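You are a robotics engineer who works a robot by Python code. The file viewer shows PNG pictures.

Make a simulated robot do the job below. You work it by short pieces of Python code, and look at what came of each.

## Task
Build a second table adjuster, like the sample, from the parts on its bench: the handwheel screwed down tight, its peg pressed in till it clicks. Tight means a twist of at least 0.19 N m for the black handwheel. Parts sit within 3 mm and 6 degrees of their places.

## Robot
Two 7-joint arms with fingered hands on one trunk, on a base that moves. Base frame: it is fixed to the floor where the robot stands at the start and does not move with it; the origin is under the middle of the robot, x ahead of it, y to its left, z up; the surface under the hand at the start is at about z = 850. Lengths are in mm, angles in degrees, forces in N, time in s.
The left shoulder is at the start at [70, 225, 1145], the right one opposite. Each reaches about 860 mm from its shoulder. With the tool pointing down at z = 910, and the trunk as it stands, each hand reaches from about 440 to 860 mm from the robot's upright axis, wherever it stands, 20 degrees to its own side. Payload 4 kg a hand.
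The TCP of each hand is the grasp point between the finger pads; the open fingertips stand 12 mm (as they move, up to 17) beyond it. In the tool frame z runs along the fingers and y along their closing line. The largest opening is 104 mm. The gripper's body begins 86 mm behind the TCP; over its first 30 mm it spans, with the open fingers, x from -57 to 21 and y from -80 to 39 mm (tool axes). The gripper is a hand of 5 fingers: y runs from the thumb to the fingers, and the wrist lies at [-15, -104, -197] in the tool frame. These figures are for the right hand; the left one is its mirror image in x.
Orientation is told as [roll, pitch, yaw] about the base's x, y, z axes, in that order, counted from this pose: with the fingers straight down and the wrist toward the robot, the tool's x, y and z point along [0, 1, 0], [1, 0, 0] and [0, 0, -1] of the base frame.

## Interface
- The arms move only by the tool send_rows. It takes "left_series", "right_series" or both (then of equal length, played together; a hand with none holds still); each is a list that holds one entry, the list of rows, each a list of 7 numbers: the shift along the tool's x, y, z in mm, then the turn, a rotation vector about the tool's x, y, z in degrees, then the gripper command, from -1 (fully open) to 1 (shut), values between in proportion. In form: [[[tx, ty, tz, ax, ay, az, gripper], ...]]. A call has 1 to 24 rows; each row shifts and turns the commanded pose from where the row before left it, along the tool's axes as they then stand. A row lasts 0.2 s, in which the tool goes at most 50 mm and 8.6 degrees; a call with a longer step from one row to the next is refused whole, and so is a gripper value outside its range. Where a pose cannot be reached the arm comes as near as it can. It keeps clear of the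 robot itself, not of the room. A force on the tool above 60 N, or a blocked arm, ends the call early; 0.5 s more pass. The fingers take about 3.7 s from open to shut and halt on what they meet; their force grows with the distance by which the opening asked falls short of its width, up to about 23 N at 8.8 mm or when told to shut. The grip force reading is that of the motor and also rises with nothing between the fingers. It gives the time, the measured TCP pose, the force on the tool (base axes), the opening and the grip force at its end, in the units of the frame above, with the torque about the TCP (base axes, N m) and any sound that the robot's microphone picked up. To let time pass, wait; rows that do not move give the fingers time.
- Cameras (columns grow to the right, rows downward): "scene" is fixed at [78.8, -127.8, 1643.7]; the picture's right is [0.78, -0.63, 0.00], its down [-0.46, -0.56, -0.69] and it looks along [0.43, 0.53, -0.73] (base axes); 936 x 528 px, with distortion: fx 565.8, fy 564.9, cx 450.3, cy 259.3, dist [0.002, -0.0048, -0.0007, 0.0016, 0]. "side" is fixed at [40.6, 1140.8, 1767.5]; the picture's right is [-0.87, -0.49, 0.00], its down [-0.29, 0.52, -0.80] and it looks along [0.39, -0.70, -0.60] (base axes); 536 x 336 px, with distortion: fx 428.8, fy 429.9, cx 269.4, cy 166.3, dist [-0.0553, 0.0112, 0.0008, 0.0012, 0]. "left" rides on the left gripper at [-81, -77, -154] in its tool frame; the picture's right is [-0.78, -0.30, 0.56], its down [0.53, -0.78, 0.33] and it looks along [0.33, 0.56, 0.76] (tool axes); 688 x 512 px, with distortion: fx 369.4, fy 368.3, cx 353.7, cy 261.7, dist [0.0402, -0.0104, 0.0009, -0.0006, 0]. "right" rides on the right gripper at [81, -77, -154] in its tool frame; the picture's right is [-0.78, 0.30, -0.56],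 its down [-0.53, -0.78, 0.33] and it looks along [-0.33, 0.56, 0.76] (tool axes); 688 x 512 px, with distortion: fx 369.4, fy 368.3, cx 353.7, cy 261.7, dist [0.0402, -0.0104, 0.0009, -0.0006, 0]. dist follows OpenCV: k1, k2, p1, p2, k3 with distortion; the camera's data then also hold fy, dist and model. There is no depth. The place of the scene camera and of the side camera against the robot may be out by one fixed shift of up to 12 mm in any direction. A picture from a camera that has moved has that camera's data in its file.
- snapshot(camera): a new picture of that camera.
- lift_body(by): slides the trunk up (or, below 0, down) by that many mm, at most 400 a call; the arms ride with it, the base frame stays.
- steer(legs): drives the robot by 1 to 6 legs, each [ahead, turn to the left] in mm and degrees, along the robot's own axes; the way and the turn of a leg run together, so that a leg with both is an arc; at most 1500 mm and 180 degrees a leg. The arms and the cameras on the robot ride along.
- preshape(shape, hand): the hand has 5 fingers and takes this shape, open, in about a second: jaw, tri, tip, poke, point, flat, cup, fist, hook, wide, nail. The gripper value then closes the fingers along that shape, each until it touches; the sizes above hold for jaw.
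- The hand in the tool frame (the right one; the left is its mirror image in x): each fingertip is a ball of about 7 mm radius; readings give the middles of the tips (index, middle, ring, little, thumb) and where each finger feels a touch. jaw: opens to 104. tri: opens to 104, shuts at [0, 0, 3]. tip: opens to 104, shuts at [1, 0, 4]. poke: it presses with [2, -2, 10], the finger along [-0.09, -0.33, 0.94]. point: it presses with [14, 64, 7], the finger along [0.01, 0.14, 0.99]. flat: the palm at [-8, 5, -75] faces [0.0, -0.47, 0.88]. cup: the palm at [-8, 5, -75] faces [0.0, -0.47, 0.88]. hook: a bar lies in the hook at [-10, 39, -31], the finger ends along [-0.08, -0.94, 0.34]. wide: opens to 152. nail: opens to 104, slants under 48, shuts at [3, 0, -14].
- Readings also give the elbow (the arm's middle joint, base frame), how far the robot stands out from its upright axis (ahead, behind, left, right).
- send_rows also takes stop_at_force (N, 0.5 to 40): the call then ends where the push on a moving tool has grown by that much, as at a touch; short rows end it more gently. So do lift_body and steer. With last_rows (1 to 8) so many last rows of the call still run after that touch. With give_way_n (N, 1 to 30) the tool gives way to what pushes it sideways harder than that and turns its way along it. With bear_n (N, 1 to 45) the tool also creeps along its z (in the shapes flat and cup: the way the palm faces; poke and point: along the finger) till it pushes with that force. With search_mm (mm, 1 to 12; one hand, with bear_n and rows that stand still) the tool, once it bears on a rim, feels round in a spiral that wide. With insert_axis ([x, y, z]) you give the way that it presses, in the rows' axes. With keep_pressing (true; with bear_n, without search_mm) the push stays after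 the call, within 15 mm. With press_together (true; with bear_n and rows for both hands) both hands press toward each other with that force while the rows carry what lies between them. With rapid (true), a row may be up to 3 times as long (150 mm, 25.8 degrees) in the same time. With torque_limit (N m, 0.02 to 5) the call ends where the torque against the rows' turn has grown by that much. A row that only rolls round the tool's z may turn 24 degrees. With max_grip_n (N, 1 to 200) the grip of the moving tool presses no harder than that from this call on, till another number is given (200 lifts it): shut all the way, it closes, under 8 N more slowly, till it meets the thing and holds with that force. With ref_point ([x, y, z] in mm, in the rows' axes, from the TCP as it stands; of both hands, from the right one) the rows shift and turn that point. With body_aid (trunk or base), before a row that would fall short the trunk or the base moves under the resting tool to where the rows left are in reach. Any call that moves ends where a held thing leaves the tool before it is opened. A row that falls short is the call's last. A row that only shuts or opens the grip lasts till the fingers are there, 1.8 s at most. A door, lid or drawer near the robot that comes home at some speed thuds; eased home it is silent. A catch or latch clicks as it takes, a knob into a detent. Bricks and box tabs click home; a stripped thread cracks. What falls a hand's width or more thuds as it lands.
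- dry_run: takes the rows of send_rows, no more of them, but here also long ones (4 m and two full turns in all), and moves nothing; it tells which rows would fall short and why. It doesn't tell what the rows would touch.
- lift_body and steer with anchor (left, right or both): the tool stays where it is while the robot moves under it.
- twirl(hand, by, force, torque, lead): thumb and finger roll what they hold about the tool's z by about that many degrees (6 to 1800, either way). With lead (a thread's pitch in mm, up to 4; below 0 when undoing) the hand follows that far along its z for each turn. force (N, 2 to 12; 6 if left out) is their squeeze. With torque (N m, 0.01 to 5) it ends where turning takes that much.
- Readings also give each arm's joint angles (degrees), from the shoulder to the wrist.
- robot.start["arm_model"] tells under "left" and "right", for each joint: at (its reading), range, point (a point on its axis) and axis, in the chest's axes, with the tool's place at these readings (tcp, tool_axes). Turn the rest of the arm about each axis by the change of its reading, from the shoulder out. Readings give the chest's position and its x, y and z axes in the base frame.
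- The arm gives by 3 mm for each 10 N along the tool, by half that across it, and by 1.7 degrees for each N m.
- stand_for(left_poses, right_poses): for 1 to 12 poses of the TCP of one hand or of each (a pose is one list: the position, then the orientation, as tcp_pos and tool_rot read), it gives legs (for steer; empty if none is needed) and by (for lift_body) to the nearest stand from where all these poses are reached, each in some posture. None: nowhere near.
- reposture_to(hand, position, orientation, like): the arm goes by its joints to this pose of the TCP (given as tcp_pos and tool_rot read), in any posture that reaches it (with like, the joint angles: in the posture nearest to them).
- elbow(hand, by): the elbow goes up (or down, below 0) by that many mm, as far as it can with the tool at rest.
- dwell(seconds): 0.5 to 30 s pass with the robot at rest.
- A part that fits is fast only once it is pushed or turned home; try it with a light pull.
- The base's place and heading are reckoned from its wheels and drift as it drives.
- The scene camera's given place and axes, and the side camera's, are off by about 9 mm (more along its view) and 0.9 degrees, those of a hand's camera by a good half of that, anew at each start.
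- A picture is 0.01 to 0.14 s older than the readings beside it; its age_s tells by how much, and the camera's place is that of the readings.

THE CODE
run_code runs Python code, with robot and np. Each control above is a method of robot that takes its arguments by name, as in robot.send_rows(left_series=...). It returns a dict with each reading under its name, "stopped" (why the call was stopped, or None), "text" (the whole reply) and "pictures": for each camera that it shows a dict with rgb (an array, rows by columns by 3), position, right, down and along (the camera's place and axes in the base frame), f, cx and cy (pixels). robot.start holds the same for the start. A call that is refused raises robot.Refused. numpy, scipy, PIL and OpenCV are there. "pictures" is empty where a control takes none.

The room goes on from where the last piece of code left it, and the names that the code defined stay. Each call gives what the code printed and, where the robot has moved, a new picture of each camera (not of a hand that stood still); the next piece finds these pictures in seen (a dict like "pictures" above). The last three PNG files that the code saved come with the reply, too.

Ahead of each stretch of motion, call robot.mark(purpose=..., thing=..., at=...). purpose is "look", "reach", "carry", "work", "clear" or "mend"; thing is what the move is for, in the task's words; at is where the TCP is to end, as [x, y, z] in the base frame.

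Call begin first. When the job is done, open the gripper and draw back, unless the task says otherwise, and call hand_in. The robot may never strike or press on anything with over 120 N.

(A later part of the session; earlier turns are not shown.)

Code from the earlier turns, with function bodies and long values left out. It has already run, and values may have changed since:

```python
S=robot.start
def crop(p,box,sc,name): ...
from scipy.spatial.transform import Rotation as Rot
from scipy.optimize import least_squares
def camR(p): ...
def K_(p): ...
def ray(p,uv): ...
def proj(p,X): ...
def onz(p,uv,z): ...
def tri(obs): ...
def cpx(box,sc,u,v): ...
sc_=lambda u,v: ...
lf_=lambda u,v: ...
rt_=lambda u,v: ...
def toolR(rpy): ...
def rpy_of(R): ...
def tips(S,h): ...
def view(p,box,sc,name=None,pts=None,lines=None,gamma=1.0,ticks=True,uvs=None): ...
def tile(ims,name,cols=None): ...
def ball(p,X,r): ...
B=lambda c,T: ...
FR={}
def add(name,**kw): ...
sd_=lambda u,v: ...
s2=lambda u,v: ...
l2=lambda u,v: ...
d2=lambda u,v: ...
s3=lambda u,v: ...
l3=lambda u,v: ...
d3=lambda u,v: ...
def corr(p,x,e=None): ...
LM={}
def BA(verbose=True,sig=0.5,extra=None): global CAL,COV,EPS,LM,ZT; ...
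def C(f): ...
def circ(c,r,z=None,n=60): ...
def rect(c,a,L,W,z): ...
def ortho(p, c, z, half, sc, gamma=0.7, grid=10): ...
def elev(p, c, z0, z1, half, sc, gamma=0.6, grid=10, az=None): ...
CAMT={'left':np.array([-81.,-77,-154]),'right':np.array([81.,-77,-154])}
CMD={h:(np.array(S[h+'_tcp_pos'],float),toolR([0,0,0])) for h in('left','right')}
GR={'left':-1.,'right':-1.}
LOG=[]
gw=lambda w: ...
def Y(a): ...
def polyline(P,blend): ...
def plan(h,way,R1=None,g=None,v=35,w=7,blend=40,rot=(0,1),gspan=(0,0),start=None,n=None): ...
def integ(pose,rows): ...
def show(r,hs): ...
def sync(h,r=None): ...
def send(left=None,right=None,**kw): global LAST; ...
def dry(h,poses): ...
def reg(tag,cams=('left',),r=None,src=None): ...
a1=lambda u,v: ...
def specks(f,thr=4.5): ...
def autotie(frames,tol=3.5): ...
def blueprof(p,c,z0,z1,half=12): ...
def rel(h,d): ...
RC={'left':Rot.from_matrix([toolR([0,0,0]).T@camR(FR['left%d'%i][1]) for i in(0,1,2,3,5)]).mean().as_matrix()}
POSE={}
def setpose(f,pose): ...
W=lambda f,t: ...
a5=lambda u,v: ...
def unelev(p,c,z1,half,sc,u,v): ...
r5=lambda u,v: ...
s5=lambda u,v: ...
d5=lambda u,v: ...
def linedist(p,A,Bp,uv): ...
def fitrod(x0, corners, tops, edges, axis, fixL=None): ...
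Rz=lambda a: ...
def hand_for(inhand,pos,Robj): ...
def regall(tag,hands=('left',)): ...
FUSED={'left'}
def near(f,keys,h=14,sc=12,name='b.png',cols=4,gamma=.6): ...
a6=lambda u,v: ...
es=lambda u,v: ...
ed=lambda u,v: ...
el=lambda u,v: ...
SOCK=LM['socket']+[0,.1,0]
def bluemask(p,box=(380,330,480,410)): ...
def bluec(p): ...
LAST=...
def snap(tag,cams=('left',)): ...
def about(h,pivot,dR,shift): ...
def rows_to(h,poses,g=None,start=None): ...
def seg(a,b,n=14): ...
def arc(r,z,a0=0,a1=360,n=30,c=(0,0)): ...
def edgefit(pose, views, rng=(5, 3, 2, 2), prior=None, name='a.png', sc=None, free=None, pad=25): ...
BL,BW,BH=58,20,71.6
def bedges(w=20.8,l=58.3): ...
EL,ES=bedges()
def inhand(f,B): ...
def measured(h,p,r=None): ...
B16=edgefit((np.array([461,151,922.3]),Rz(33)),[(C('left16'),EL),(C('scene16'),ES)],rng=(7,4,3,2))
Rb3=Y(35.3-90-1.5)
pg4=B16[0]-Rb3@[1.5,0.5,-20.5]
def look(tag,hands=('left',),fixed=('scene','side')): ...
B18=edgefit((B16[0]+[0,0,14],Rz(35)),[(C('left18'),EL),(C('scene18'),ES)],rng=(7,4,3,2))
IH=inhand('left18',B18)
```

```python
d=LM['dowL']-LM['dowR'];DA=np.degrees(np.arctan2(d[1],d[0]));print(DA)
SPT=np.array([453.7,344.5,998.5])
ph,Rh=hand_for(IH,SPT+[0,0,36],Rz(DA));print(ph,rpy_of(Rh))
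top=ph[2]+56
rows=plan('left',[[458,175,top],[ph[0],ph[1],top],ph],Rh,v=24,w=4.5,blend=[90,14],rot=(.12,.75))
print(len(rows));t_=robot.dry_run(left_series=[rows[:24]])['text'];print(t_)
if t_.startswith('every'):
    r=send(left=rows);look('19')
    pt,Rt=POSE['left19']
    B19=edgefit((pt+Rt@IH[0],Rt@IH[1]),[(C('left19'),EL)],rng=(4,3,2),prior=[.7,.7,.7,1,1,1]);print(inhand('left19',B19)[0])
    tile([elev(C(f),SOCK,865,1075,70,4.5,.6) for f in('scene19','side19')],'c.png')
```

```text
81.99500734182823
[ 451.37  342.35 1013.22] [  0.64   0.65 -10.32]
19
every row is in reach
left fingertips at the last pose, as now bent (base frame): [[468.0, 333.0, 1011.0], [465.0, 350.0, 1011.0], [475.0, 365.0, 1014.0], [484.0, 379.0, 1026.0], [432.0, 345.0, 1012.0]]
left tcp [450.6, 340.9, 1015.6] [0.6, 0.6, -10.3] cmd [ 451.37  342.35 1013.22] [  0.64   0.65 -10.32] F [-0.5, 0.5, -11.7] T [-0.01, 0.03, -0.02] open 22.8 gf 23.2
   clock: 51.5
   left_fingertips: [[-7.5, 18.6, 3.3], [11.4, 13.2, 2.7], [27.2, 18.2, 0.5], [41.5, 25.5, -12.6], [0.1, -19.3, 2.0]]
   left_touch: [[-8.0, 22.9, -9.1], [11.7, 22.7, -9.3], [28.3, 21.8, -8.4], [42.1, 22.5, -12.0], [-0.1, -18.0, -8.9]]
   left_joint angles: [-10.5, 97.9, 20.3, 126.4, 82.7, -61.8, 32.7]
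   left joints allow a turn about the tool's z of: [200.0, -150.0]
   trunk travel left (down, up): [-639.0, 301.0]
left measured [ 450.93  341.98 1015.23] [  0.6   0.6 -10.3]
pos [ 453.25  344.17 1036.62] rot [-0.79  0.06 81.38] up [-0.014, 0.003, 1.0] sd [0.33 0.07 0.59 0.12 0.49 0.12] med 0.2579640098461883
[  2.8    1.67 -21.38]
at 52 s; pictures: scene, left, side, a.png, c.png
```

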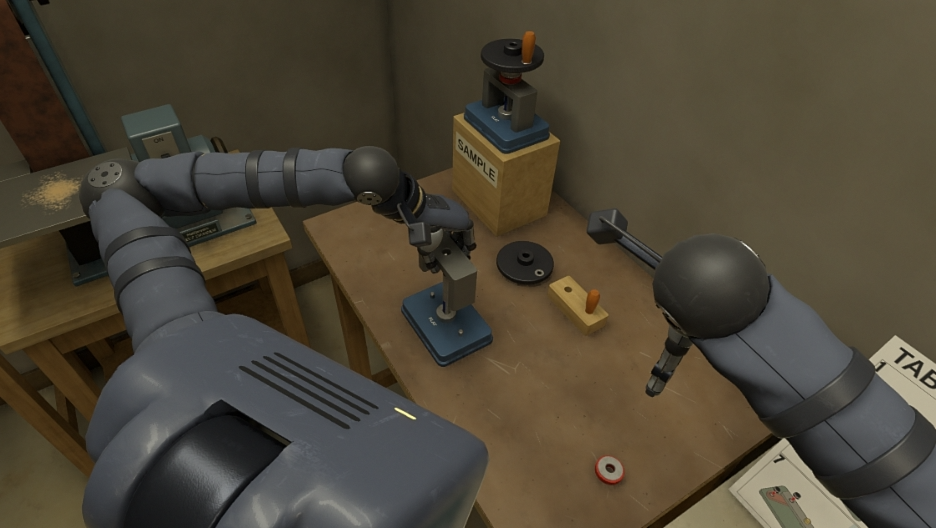

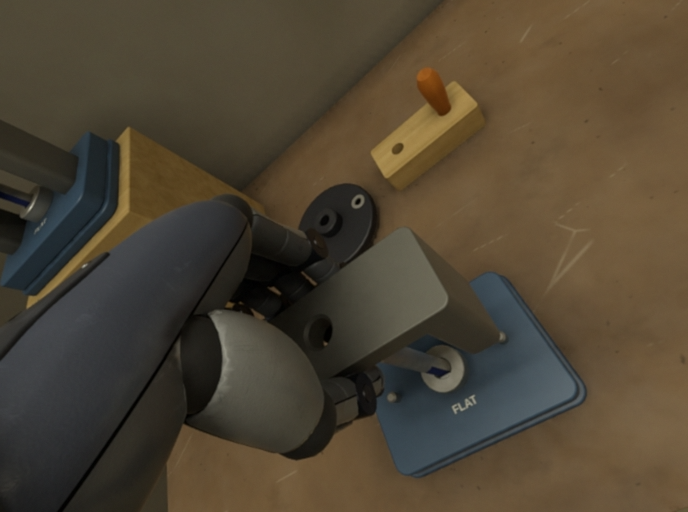

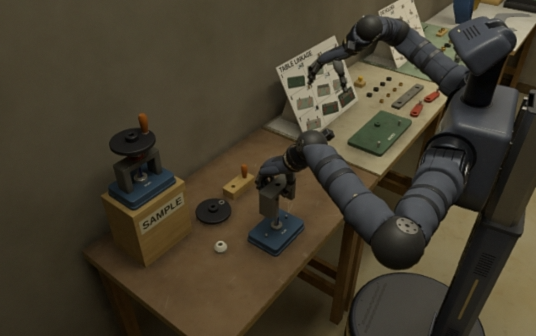

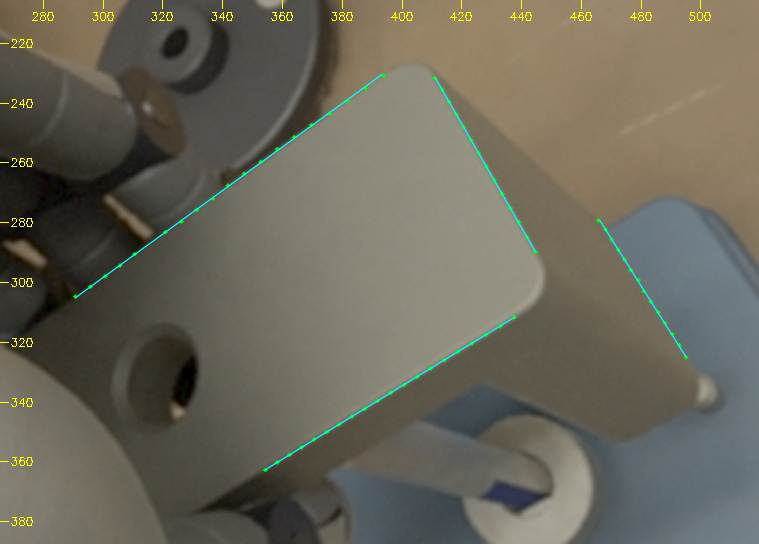

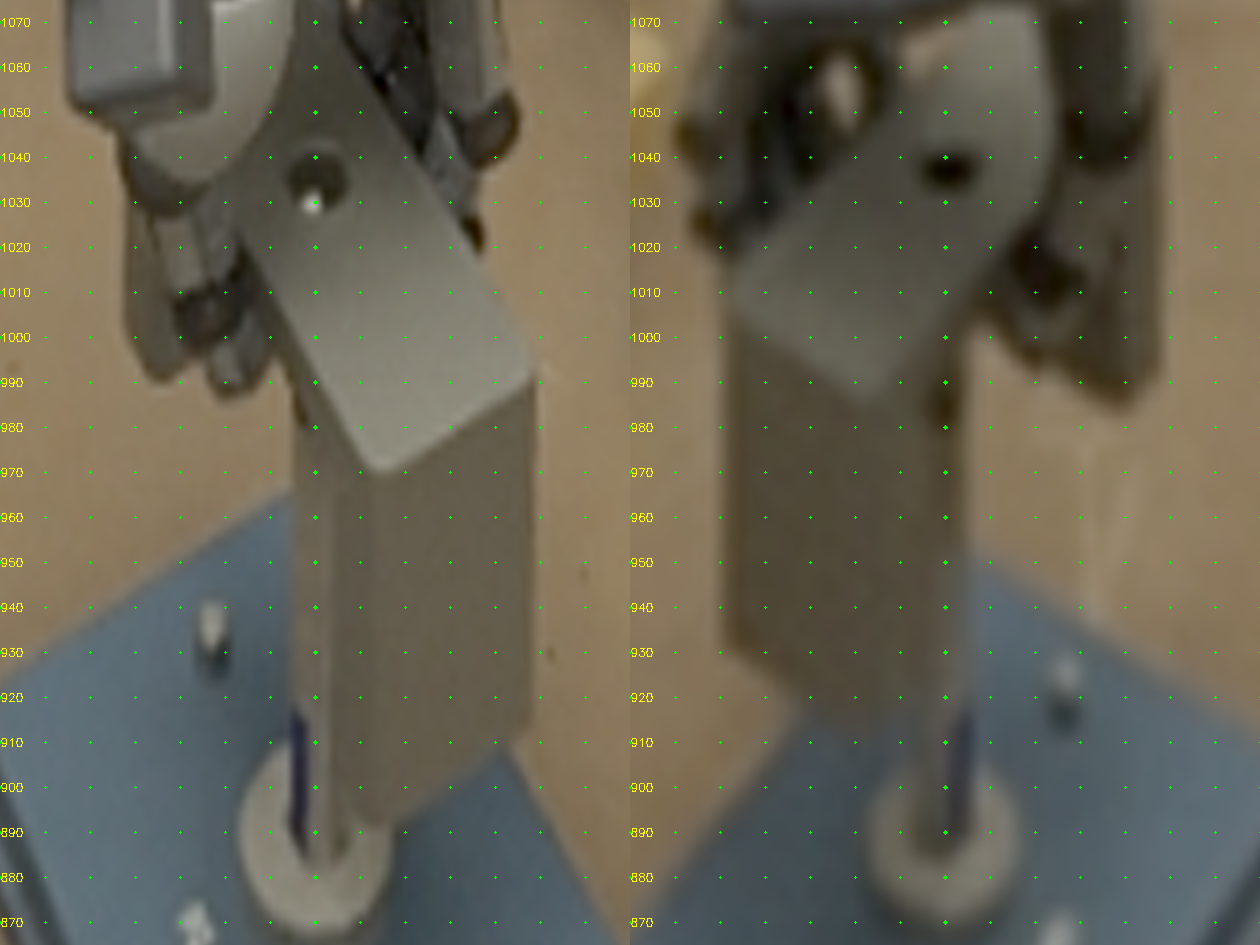

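```python
pe,Re=about('left',B19[0],Rz(.5)@Rot.from_euler('y',.4,degrees=True).as_matrix(),np.array([.4,.2,0]))
ps=[(pe-[0,0,dz],Re) for dz in[5,10,15,20,23,26,29,32,36,41,46,51,56,61,66,70]]
r=send(left=rows_to('left',ps),stop_at_force=4);look('20')
pt,Rt=POSE['left20']
ES2=[seg([-52,20.8,0],[-5,20.8,0],14),seg([-52,-20.8,0],[-25,-20.8,0],10),seg([-58.3,-15,0],[-58.3,15,0]),seg([-58.3,-15,-BH],[-58.3,15,-BH])]
B20=edgefit((pt+Rt@IH[0],Rt@IH[1]),[(C('left20'),EL),(C('scene20'),ES2)],rng=(3,2,2),prior=[1.5,1.5,1.5,2,2,2]);print(inhand('left20',B20)[0])
view(C('left20'),(250,200,620,500),3.5,'c.png',gamma=.6,pts=[LM[k] for k in('socket','dowL','dowR')],lines=[circ(SOCK,17)])
```

```text
left tcp [451.3, 342.4, 944.9] [0.4, 0.9, -9.8] cmd [451.63 342.53 943.23] [ 0.57  1.05 -9.82] F [-0.4, -0.4, -12.3] T [0.0, 0.02, 0.0] open 22.0 gf 22.5
   clock: 55.9
   left_fingertips: [[-7.5, 18.6, 3.3], [10.5, 13.3, 3.7], [27.4, 17.7, 0.2], [41.5, 25.5, -12.6], [-1.5, -19.1, 1.9]]
   left_touch: [[-8.2, 23.3, -10.1], [10.6, 22.4, -9.2], [26.8, 22.2, -10.8], [41.4, 21.0, -12.2], [0.2, -18.5, -9.4]]
   left_joint angles: [-18.1, 96.5, 14.6, 127.7, 70.9, -53.2, 37.9]
   left joints allow a turn about the tool's z of: [200.0, -140.0]
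   trunk travel left (down, up): [-639.0, 301.0]
left measured [450.85 342.14 944.89] [ 0.44  0.88 -9.83]
pos [452.77 343.92 966.93] rot [-0.35 -0.62 82.26] up [-0.007, -0.01, 1.0] sd [0.17 0.05 0.29 0.08 0.31 0.11] med 0.277928093742116
[  2.25   1.25 -22.05]
at 56 s; pictures: scene, left, side, a.png, c.png
```

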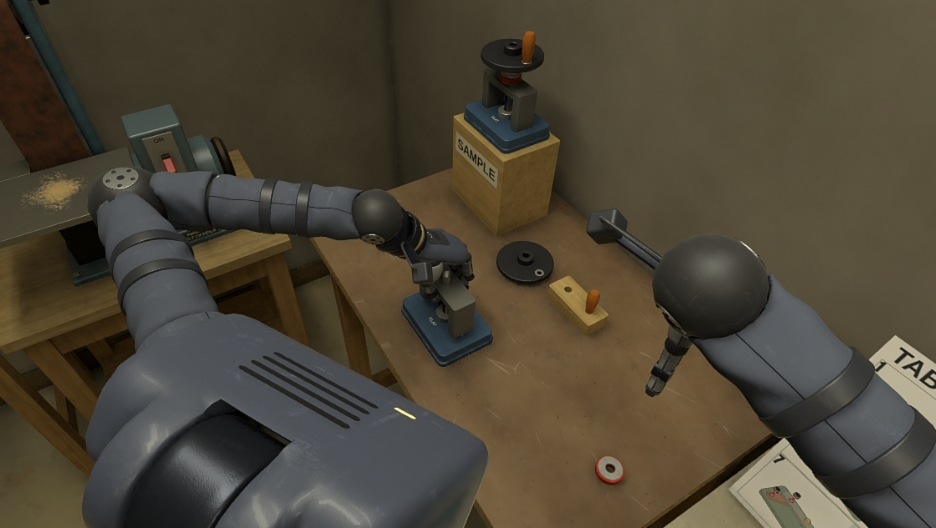

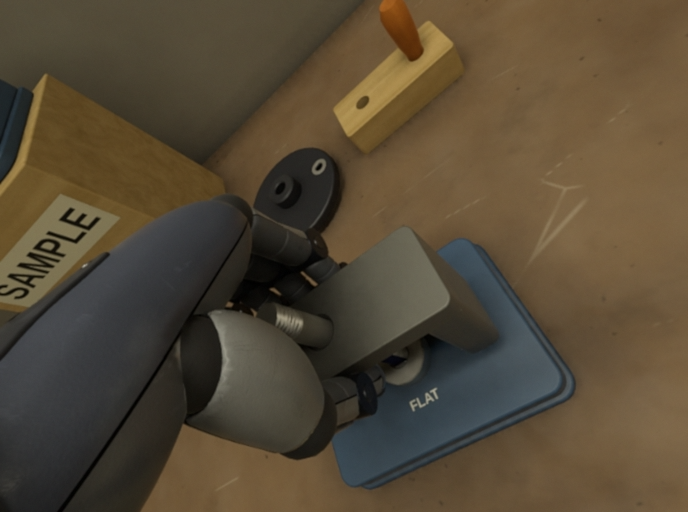

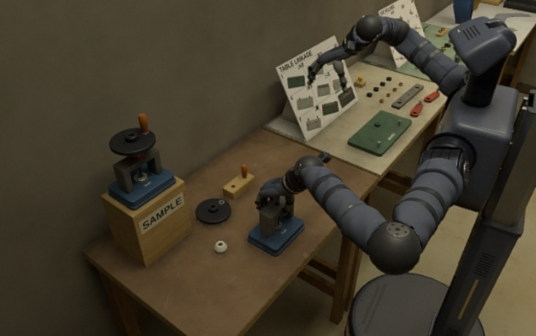

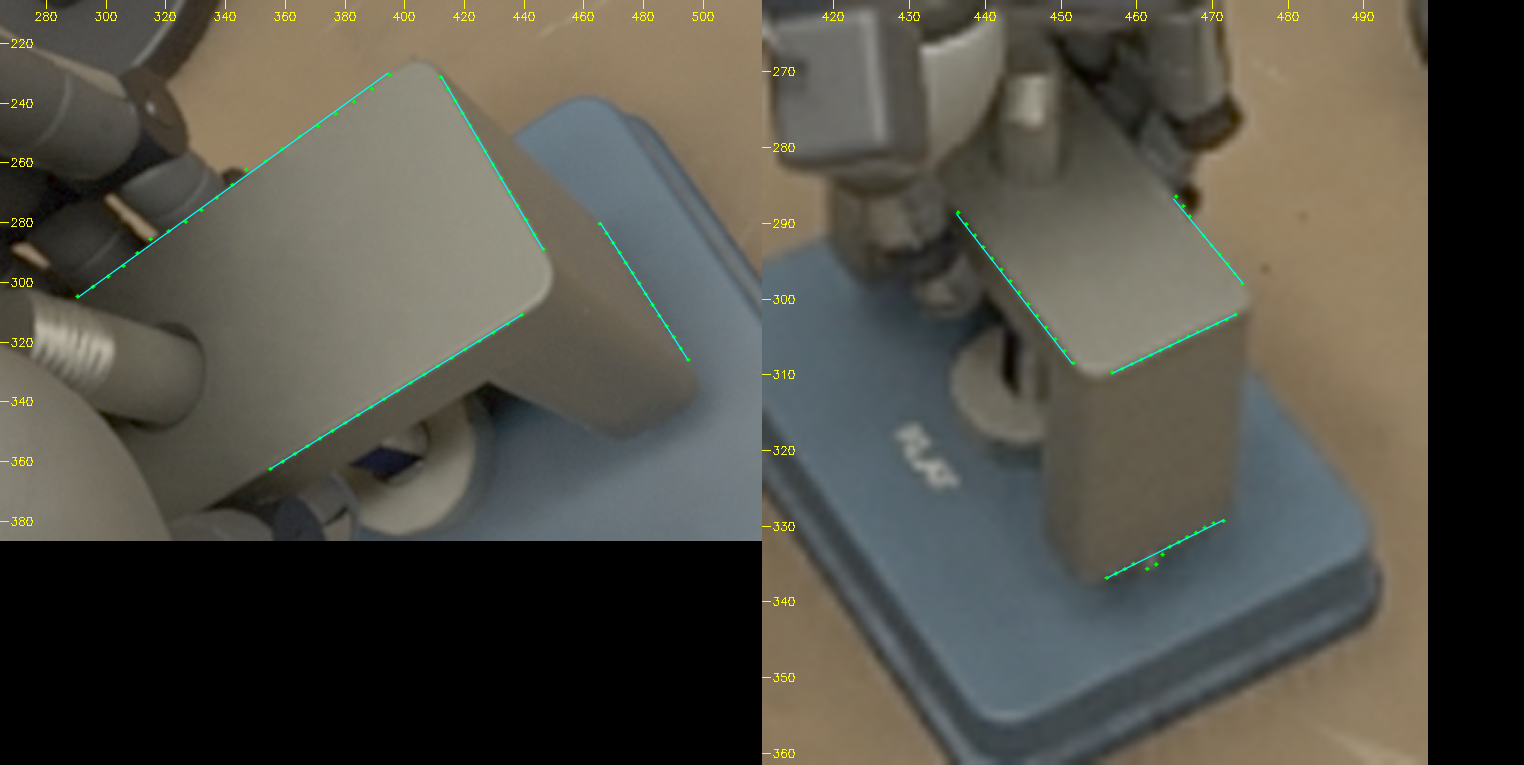

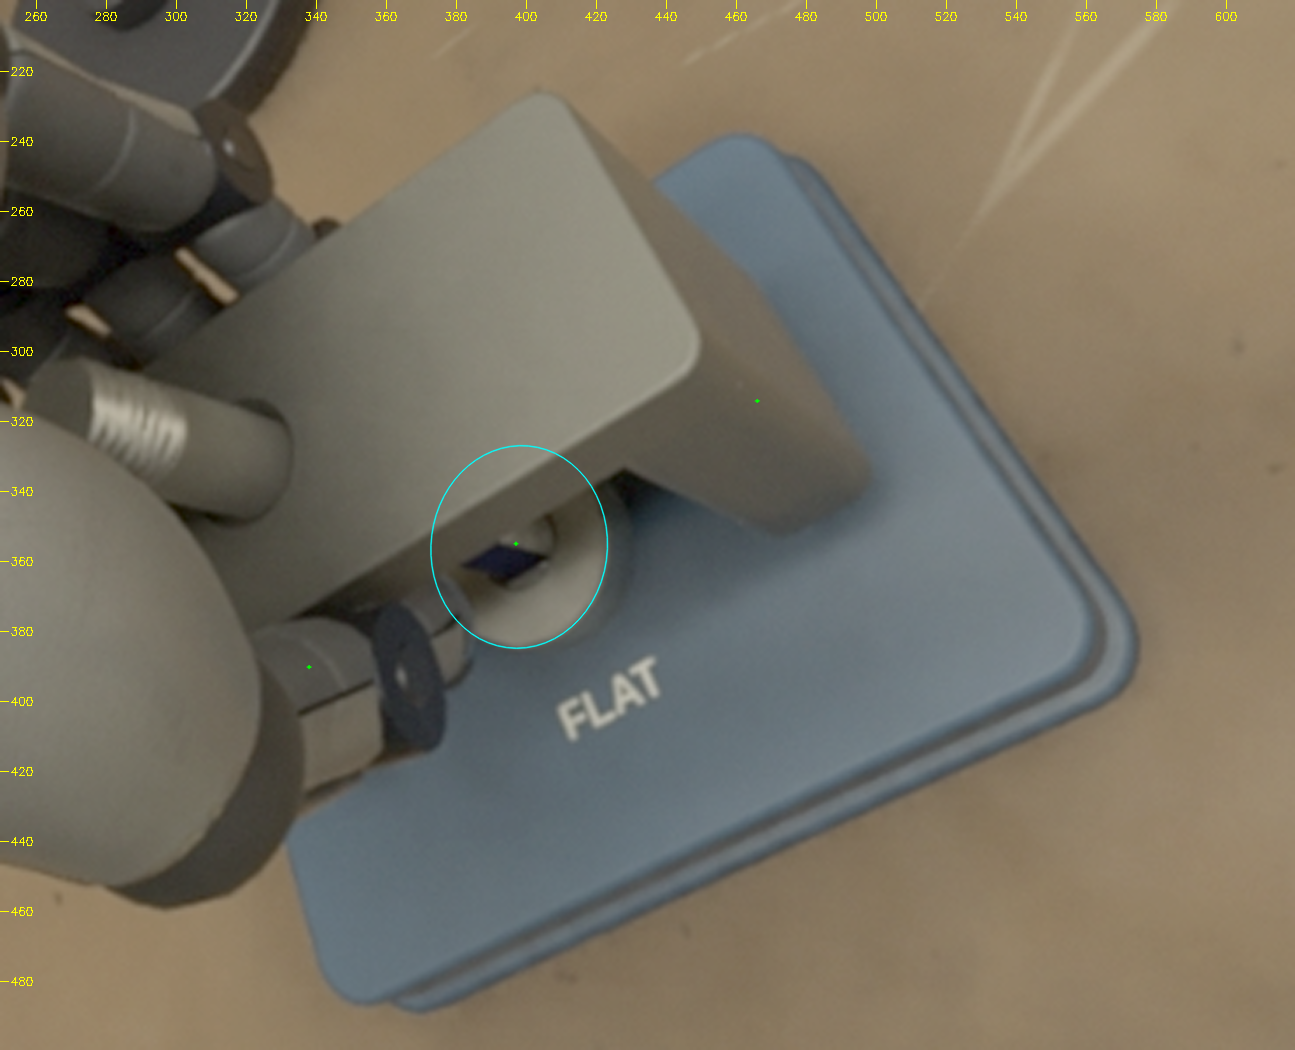

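```python
def level(up): 
    v=np.cross(up,[0,0,1.]);return Rot.from_rotvec(v).as_matrix()
foot=B20[0]-B20[1][:,2]*BH
pe,Re=about('left',foot,Rz(-.2)@level(B20[1][:,2]*[.7,.7,1]),np.array([.5,.4,0]))
ps=[(pe-[0,0,dz],Re) for dz in[3,6,8,10,12,14,16,17.5,19,20.5,22,23.5]]
r=send(left=rows_to('left',ps),stop_at_force=11);look('21')
pt,Rt=POSE['left21']
B21=edgefit((pt+Rt@IH[0],Rt@IH[1]),[(C('left21'),EL),(C('scene21'),ES2)],rng=(5,3,2,2),prior=[2,2,2,2,2,2]);print(inhand('left21',B21)[0])
view(C('left21'),(200,200,620,500),3.3,'c.png',gamma=.6)
```

```text
left tcp [451.5, 342.1, 925.8] [0.2, 1.0, -10.1] cmd [452.37 343.27 919.76] [  0.13   1.27 -10.03] F [-1.7, 0.2, -2.2] T [0.03, -0.08, -0.04] open 22.7 gf 23.3
   clock: 58.7
   left_fingertips: [[-5.2, 18.7, 3.3], [11.1, 12.2, 3.1], [26.7, 16.0, -0.7], [41.5, 25.5, -12.6], [-0.2, -16.7, 2.1]]
   left_touch: [[-7.6, 24.0, -12.6], [11.6, 23.0, -13.1], [27.9, 22.2, -12.5], [41.9, 21.2, -13.5], [-0.3, -19.4, -11.9]]
   left_joint angles: [-21.8, 97.6, 13.6, 127.0, 68.2, -49.0, 39.4]
   left joints allow a turn about the tool's z of: [200.0, -140.0]
   trunk travel left (down, up): [-639.0, 301.0]
left measured [451.69 342.93 925.36] [  0.11   0.94 -10.09]
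pos [454.47 345.96 949.67] rot [-1.01  0.38 82.09] up [-0.017, 0.009, 1.0] sd [0.18 0.05 0.3  0.07 0.28 0.11] med 0.26321751634442847
[  3.52   1.81 -24.33]
at 59 s; pictures: scene, left, side, a.png, c.png
```

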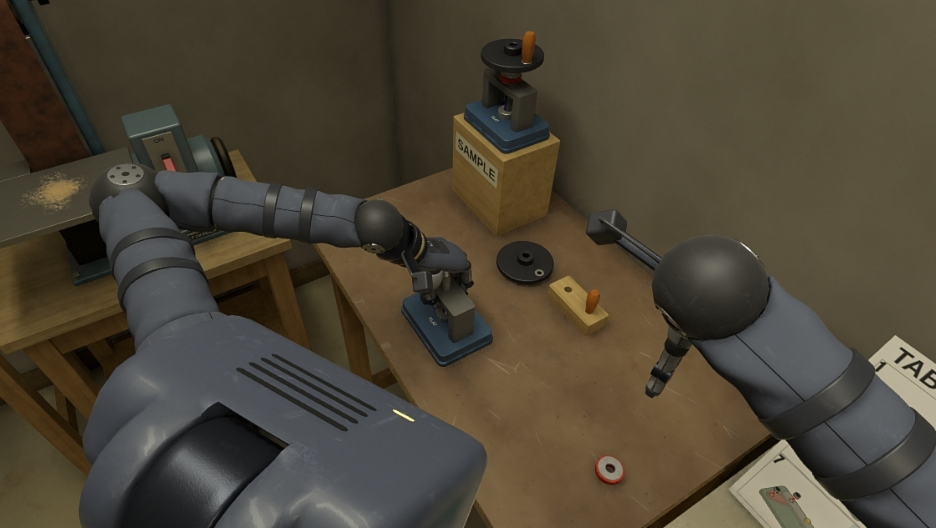

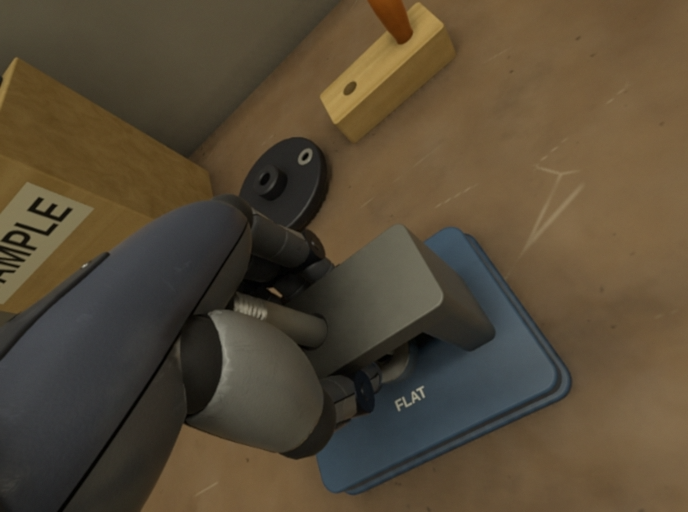

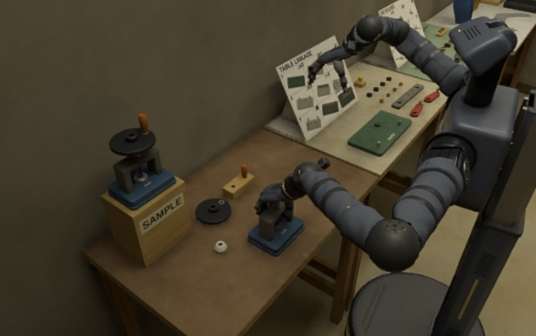

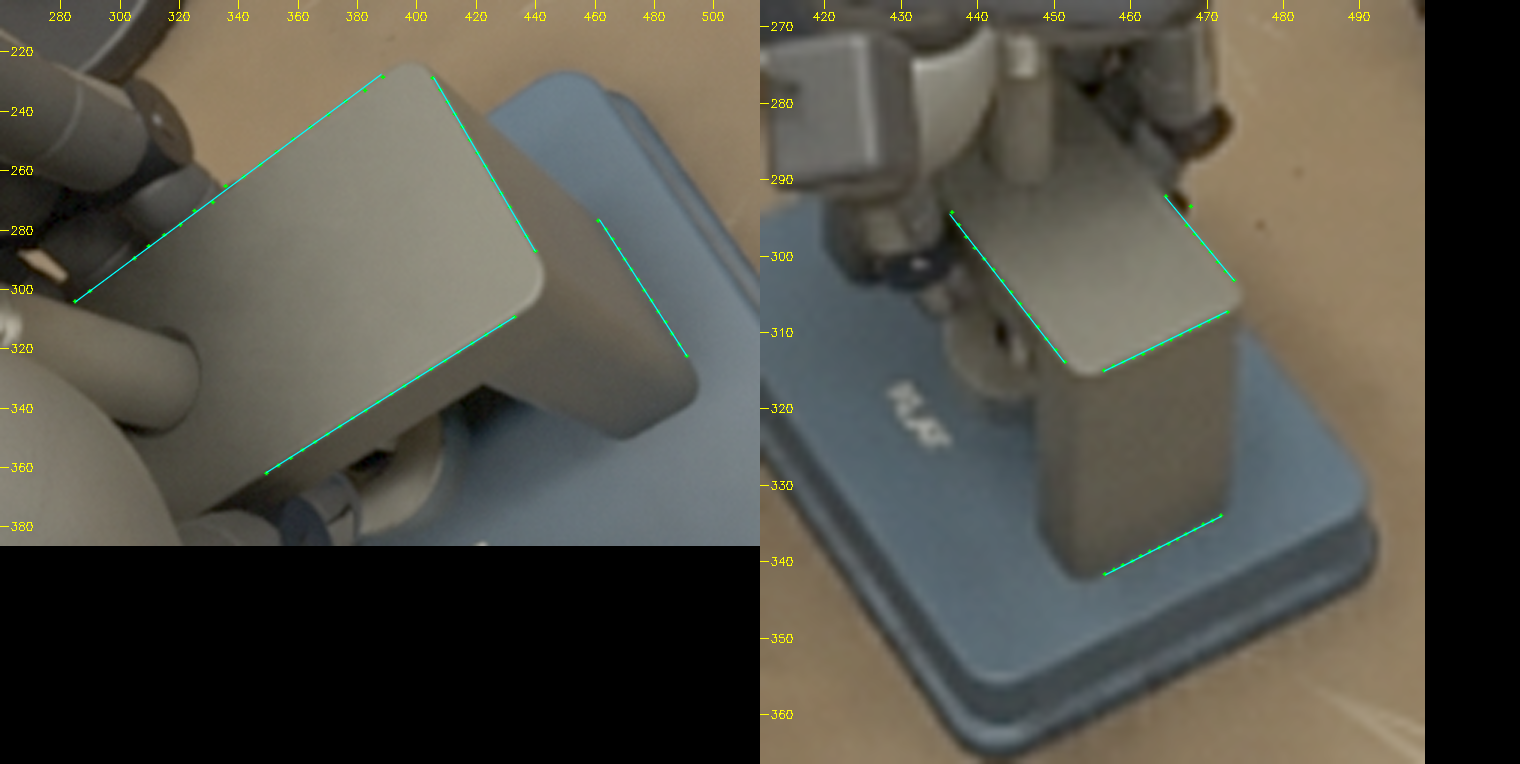

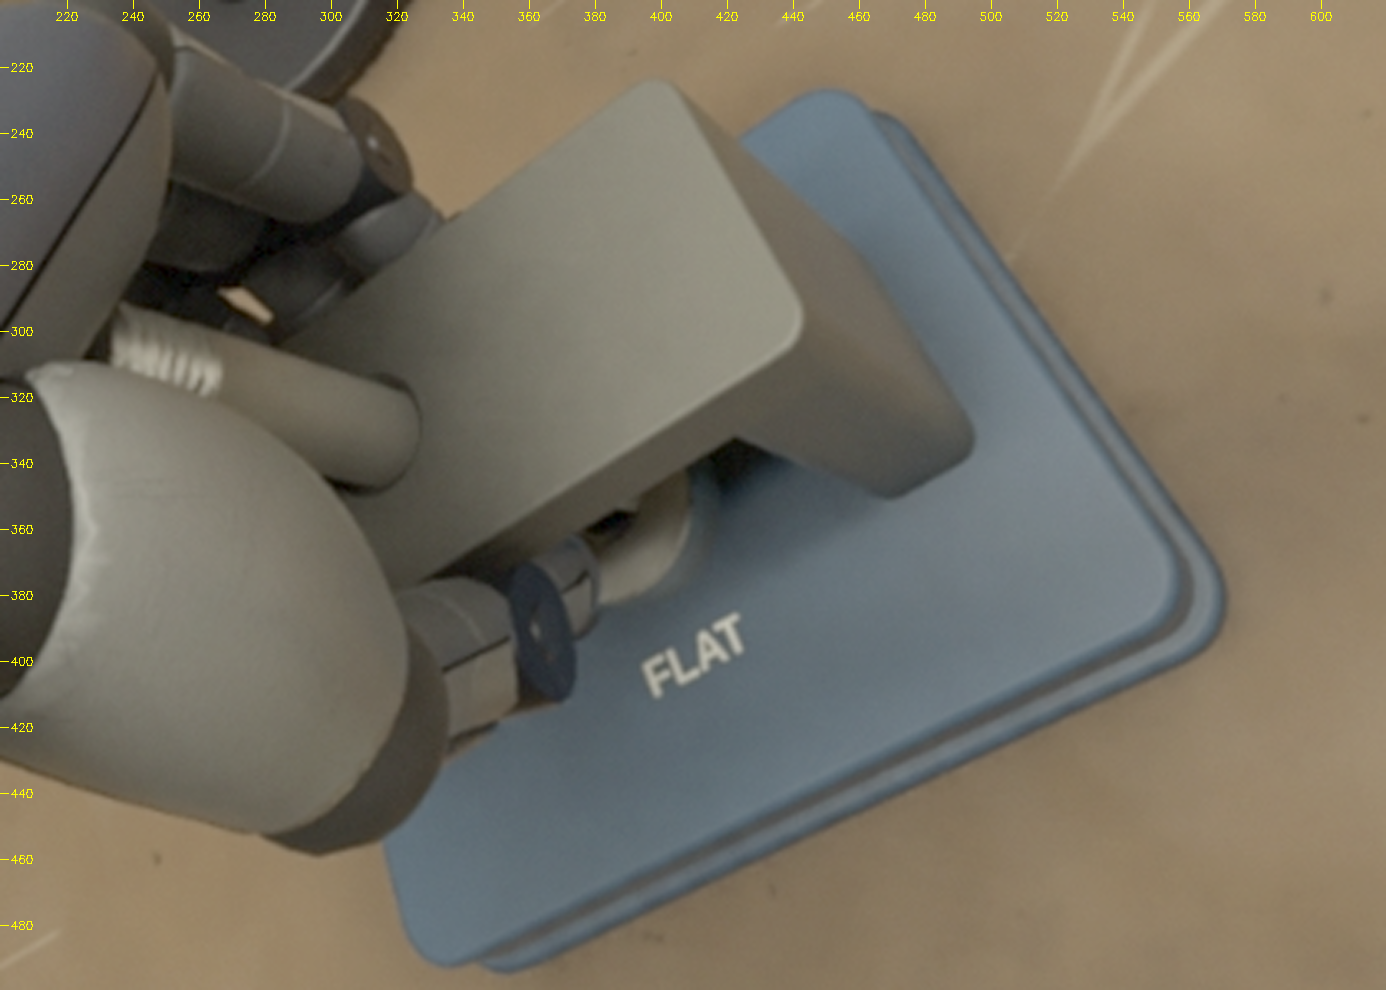

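```python
BE=LM['bear']
for a in(-70,-40,-20,0,20):
    print('L',a,dry('left',[([452,343,1030],Y(-10)),([460,150,990],Y((a-10)/2)),([470,-9,900],Y(a)),([470,-9,860],Y(a))]).split('\n')[0])
for a in(0,15,30,45):
    print('R',a,dry('right',[([470,-9,860],Y(a)),([470,-9,900],Y(a)),([460,150,1030],Y(a)),([453,300,1030],Y(a)),([453,345,1020],Y(a)),([453,345,960],Y(a))]).split('\n')[0])
print(robot.stand_for(left_poses=[[470,-9,860,0,0,-30],[453,345,960,0,0,-10],[453,345,1030,0,0,-10]])['text'])
print(robot.stand_for(right_poses=[[470,-9,860,0,0,20],[453,345,960,0,0,50],[453,345,1030,0,0,50]])['text'])
```

```text
L -70 left hand would fall short: row 3, 4 (row 3: joint 1, 2 at its end (1 is at the shoulder); short by 43.0 mm and 7.0 degrees; another posture of the arm reaches the last pose; with body_aid the robot looks for a place from which the rows are in reach)
L -40 left hand would fall short: row 3, 4 (row 3: joint 1, 2 at its end (1 is at the shoulder); short by 56.0 mm and 5.0 degrees; another posture of the arm reaches the last pose; with body_aid the robot looks for a place from which the rows are in reach)
L -20 left hand would fall short: row 3, 4 (row 3: joint 1, 2 at its end (1 is at the shoulder); short by 77.0 mm and 2.0 degrees; another posture of the arm reaches the last pose; with body_aid the robot looks for a place from which the rows are in reach)
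L 0 left hand would fall short: row 3, 4 (row 3: joint 1, 2 at its end (1 is at the shoulder); short by 101.0 mm and 2.0 degrees; another posture of the arm reaches the last pose; with body_aid the robot looks for a place from which the rows are in reach)
L 20 left hand would fall short: row 3, 4 (row 3: joint 1, 2 at its end (1 is at the shoulder); short by 123.0 mm and 11.0 degrees; another posture of the arm reaches the last pose; with body_aid the robot looks for a place from which the rows are in reach)
R 0 right hand would fall short: row 4, 5, 6 (row 4: the arm would meet the robot's body; short by 65.0 mm and 0.0 degrees; no clear posture reaches the last pose from here; with body_aid the robot looks for a place from which the rows are in reach)
R 15 right hand would fall short: row 4, 5, 6 (row 4: the arm would meet the robot's body; short by 40.0 mm and 0.0 degrees; no clear posture reaches the last pose from here; it does with the tool turned by [29.0, 8.0, 0.0] degrees about the base axes; with body_aid the robot looks for a place from which the rows are in reach)
R 30 right hand would fall short: row 4, 5, 6 (row 4: the arm would meet the robot's body; short by 16.0 mm and 0.0 degrees; no clear posture reaches the last pose from here; it does with the tool turned by [26.0, 15.0, 0.0] degrees about the base axes; with body_aid the robot looks for a place from which the rows are in reach)
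R 45 right hand would fall short: row 5, 6 (row 5: the arm would meet the robot's body; short by 42.0 mm and 0.0 degrees; no clear posture reaches the last pose from here; it does with the tool turned by [15.0, 0.0, 0.0] degrees about the base axes; with body_aid the robot looks for a place from which the rows are in reach)
legs: []
by: 0.0
legs: [[0.0, -90.0], [-150.0, 0.0], [0.0, 90.0]]
by: 0.0
at 59 s; pictures: scene, side
```

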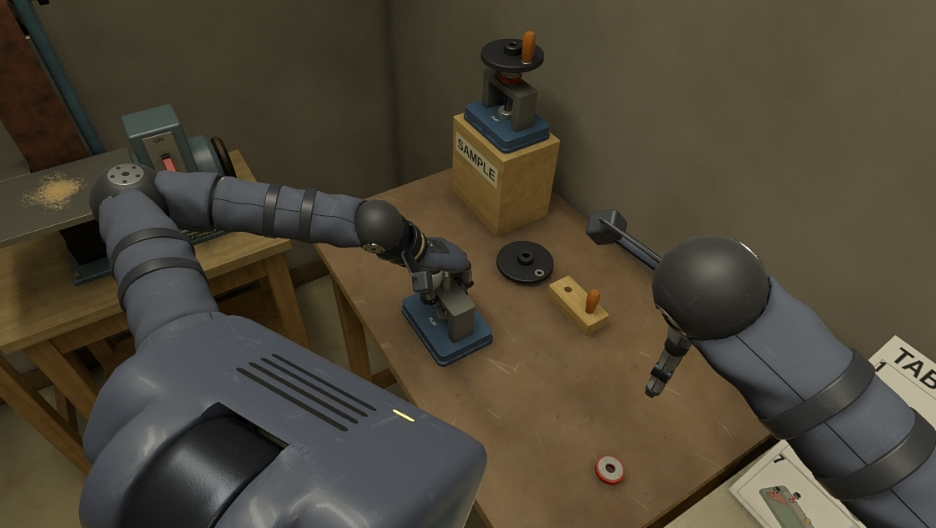

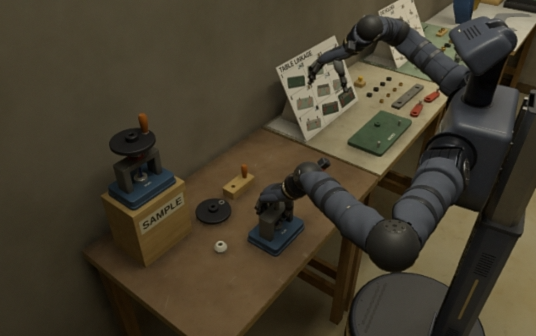

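```python
AM=S['arm_model'];CH=np.array([1.,-.6,1144.5])
def fk(h,q,ch=CH):
    m=AM[h];R=np.eye(3);t=np.zeros(3);P=[]
    for i in range(7):
        a=np.array(m['axis'][i]);p=np.array(m['point'][i]);P.append(R@p+t+ch)
        Ri=Rot.from_rotvec(a/np.linalg.norm(a)*np.radians(q[i]-m['at'][i])).as_matrix()
        t=t+R@(p-Ri@p);R=R@Ri
    return R@np.array(m['tcp'])+t+ch,R@np.array(m['tool_axes']).T,np.array(P)
def ik(h,p,R,q0,ez=None,ch=CH):
    lo,hi=np.array(AM[h]['range']).T
    def res(q):
        a,b,P=fk(h,q,ch);return np.r_[a-p,np.degrees(Rot.from_matrix(b@R.T).as_rotvec())*3,0 if ez is None else (P[3,2]-ez)*.05]
    s=least_squares(res,np.clip(q0,lo+1,hi-1),bounds=(lo,hi),max_nfev=40);return s.x,np.linalg.norm(s.fun[:6]),fk(h,s.x,ch)[2][3]
print(fk('left',LAST['left_joint angles'])[0],LAST['left_elbow'],[x['left_elbow'] for x in LOG[-8:]])
for a in(-70,-45,-20):
    q=[-55.5, 130.9, 37.6, 122.1, 89.7, -21.2, 10.6]
    for ez in(1200,1150,1100,1050,1000):
        q,e,el=ik('left',np.array([470,-9,860]),Y(a),q,ez);print('L',a,ez,q.round(),round(e,1),el.round())
for a in(45,60,80):
  for z in (1015,960):
    q=S['right_joint angles']
    for ez in(1250,1150,):
        q,e,el=ik('right',np.array([453,345,z]),Y(a),q,ez);print('R',a,z,ez,q.round(),round(e,1),el.round())
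```

```text
[452.06 341.67 924.74] [107.0, 551.7, 1185.7] [[261.7, 463.2, 1270.8], [294.8, 412.1, 1298.7], [295.4, 420.1, 1287.0], [263.2, 464.2, 1257.7], [260.8, 469.2, 1261.7], [100.8, 550.4, 1194.4], [100.1, 552.7, 1179.2], [107.0, 551.7, 1185.7]]
L -70 1200 [-66. 147.  46. 117.  75. -11.  24.] 52.4 [ 336.  392. 1248.]
L -70 1150 [-66. 147.  46. 117.  75. -11.  24.] 52.4 [ 336.  392. 1248.]
L -70 1100 [-66. 147.  46. 117.  75. -11.  24.] 52.4 [ 336.  392. 1248.]
L -70 1050 [-66. 147.  46. 117.  75. -11.  24.] 52.4 [ 336.  392. 1248.]
L -70 1000 [-66. 147.  46. 117.  75. -11.  24.] 52.4 [ 336.  392. 1248.]
L -45 1200 [-66. 147.  47. 122.  42. -23.  77.] 55.6 [ 336.  392. 1248.]
L -45 1150 [-66. 147.  47. 122.  42. -23.  77.] 55.6 [ 336.  392. 1248.]
L -45 1100 [-66. 147.  47. 122.  42. -23.  77.] 55.6 [ 336.  392. 1248.]
L -45 1050 [-66. 147.  47. 122.  42. -23.  77.] 55.6 [ 336.  392. 1248.]
L -45 1000 [-66. 147.  47. 122.  42. -23.  77.] 55.6 [ 336.  392. 1248.]
L -20 1200 [-66. 147.  49. 125.  41. -37.  99.] 70.3 [ 337.  391. 1249.]
L -20 1150 [-66. 147.  49. 125.  41. -37.  99.] 70.3 [ 337.  391. 1249.]
L -20 1100 [-66. 147.  49. 125.  41. -37.  99.] 70.3 [ 337.  391. 1249.]
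L -20 1050 [-66. 147.  49. 125.  41. -37.  99.] 70.3 [ 337.  391. 1249.]
L -20 1000 [-66. 147.  49. 125.  41. -37.  99.] 70.3 [ 337.  391. 1249.]
R 45 1015 1250 [ 101.  -23.  -91.   66. -107.   59. -129.] 19.2 [ 361.  -78. 1201.]
R 45 1015 1150 [ 100.  -23.  -89.   66. -108.   60. -129.] 19.2 [ 362.  -78. 1196.]
R 45 960 1250 [  92.  -23.  -91.   66. -116.   59. -128.] 18.9 [ 367.  -78. 1154.]
R 45 960 1150 [  91.  -23.  -90.   66. -118.   60. -128.] 18.9 [ 367.  -78. 1149.]
R 60 1015 1250 [ 101.  -23.  -91.   61.  -96.   54. -150.] 12.6 [ 361.  -78. 1201.]
R 60 1015 1150 [ 100.  -23.  -89.   61.  -99.   55. -150.] 12.6 [ 363.  -78. 1194.]
R 60 960 1250 [  93.  -23.  -92.   62. -105.   53. -148.] 12.1 [ 366.  -78. 1158.]
R 60 960 1150 [  91.  -23.  -90.   62. -107.   54. -149.] 12.0 [ 367.  -78. 1151.]
R 80 1015 1250 [  99.  -23.  -89.   59.  -88.   52. -172.] 19.4 [ 363.  -78. 1192.]
R 80 1015 1150 [  98.  -23.  -88.   59.  -90.   53. -172.] 19.4 [ 364.  -78. 1187.]
R 80 960 1250 [  94.  -23.  -94.   59.  -90.   47. -172.] 17.5 [ 366.  -78. 1166.]
R 80 960 1150 [  93.  -23.  -93.   59.  -92.   48. -172.] 17.4 [ 366.  -78. 1161.]
at 59 s; pictures: none, as the robot has not moved
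```

```python
robot.mark(purpose='clear',thing='bridge',at=[452,343,1060])
Rc=CMD['left'][1]
rows=rows_to('left',[(rel('left',[0,0,1.5]),Rc),(rel('left',[0,0,3.5]),Rc)],g=gw(40))+[[0,0,0,0,0,0,gw(62)]]
r=send(left=rows)
if r['left_opening']>54:
    r=send(left=plan('left',[[453,343,1060]],Y(-10),v=35))
    q0=np.array(r['left_joint angles'])
    for a in(-60,-45,-30):
      for ez in(1200,1120):
        q1,e,el=ik('left',np.array([470,-9,930]),Y(a),[80,10,-70,110,80,-30,20],ez)
        q2,e2,el2=ik('left',np.array([470,-9,860]),Y(a),q1,ez-30)
        print(a,ez,q1.round(),round(e,1),el.round(),q2.round(),round(e2,1))
        print('   ',[fk('left',q0+(q1-q0)*t)[0].round().tolist() for t in(.05,.1,.2,.35,.5,.7,.9)])
```

```text
left tcp [451.2, 343.5, 924.5] [0.0, 1.1, -10.0] cmd [452.37 343.27 923.26] [  0.13   1.27 -10.03] F [-0.3, 1.3, -0.5] T [0.0, -0.03, 0.04] open 63.7 gf 0.1
   clock: 61.1
   left_fingertips: [[-6.2, 37.9, 3.8], [12.0, 38.2, 4.2], [27.4, 39.1, -0.1], [41.3, 35.0, -10.6], [0.1, -39.2, 2.9]]
   left_joint angles: [-21.9, 97.8, 13.5, 126.8, 68.4, -48.9, 39.4]
   left joints allow a turn about the tool's z of: [200.0, -140.0]
   trunk travel left (down, up): [-639.0, 301.0]
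left tcp [451.5, 345.0, 1060.1] [-0.1, 0.0, -9.9] cmd [ 453.  343. 1060.] [  0.   0. -10.] F [0.3, -0.7, 0.3] T [-0.02, 0.01, 0.0] open 64.2 gf 0.2
   clock: 63.0
   left_fingertips: [[-6.2, 37.9, 3.8], [12.0, 38.2, 4.2], [27.4, 39.1, -0.1], [41.3, 35.0, -10.6], [0.1, -39.2, 2.9]]
   left_joint angles: [-7.1, 100.6, 23.8, 123.4, 90.0, -64.9, 30.5]
   left joints allow a turn about the tool's z of: [190.0, -150.0]
   trunk travel left (down, up): [-639.0, 301.0]
-60 1200 [ 102.   32. -107.  113.   78.  -42.   29.] 0.0 [ 356.  382. 1200.] [  96.   30. -114.  111.   66.  -36.   35.] 0.0
    [[455.0, 348.0, 1051.0], [458.0, 348.0, 1039.0], [467.0, 332.0, 1016.0], [487.0, 273.0, 990.0], [500.0, 185.0, 979.0], [491.0, 64.0, 972.0], [469.0, -7.0, 948.0]]
-60 1120 [ 85.  34. -87. 113.  72. -57.  24.] 0.0 [ 356.  390. 1120.] [ 79.  33. -93. 111.  63. -50.  25.] 0.0
    [[454.0, 350.0, 1050.0], [456.0, 353.0, 1038.0], [462.0, 345.0, 1014.0], [478.0, 301.0, 981.0], [493.0, 228.0, 961.0], [497.0, 113.0, 951.0], [479.0, 18.0, 941.0]]
-45 1200 [ 102.   30. -106.  117.   64.  -50.   54.] 0.0 [ 360.  374. 1200.] [  96.   28. -114.  115.   52.  -45.   61.] 0.0
    [[455.0, 349.0, 1050.0], [458.0, 350.0, 1038.0], [467.0, 335.0, 1014.0], [486.0, 276.0, 986.0], [500.0, 187.0, 974.0], [491.0, 65.0, 968.0], [469.0, -6.0, 947.0]]
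-45 1120 [ 85.  32. -88. 117.  61. -64.  46.] 0.0 [ 360.  382. 1120.] [ 79.  32. -95. 115.  51. -58.  48.] 0.0
    [[454.0, 351.0, 1050.0], [455.0, 354.0, 1037.0], [461.0, 346.0, 1010.0], [476.0, 302.0, 976.0], [492.0, 228.0, 955.0], [495.0, 112.0, 946.0], [478.0, 18.0, 939.0]]
-30 1200 [ 102.   27. -106.  119.   58.  -61.   74.] 0.0 [ 368.  358. 1200.] [  96.   25. -113.  117.   46.  -57.   81.] 0.0
    [[454.0, 350.0, 1049.0], [456.0, 351.0, 1036.0], [464.0, 336.0, 1010.0], [482.0, 276.0, 979.0], [495.0, 186.0, 967.0], [486.0, 64.0, 962.0], [467.0, -6.0, 943.0]]
-30 1120 [ 85.  29. -88. 119.  53. -74.  65.] 0.0 [ 368.  366. 1120.] [ 80.  29. -96. 117.  43. -68.  68.] 0.0
    [[453.0, 352.0, 1048.0], [454.0, 356.0, 1035.0], [458.0, 348.0, 1006.0], [472.0, 302.0, 969.0], [487.0, 227.0, 947.0], [491.0, 111.0, 939.0], [476.0, 18.0, 935.0]]
at 63 s; pictures: scene, left, side
```

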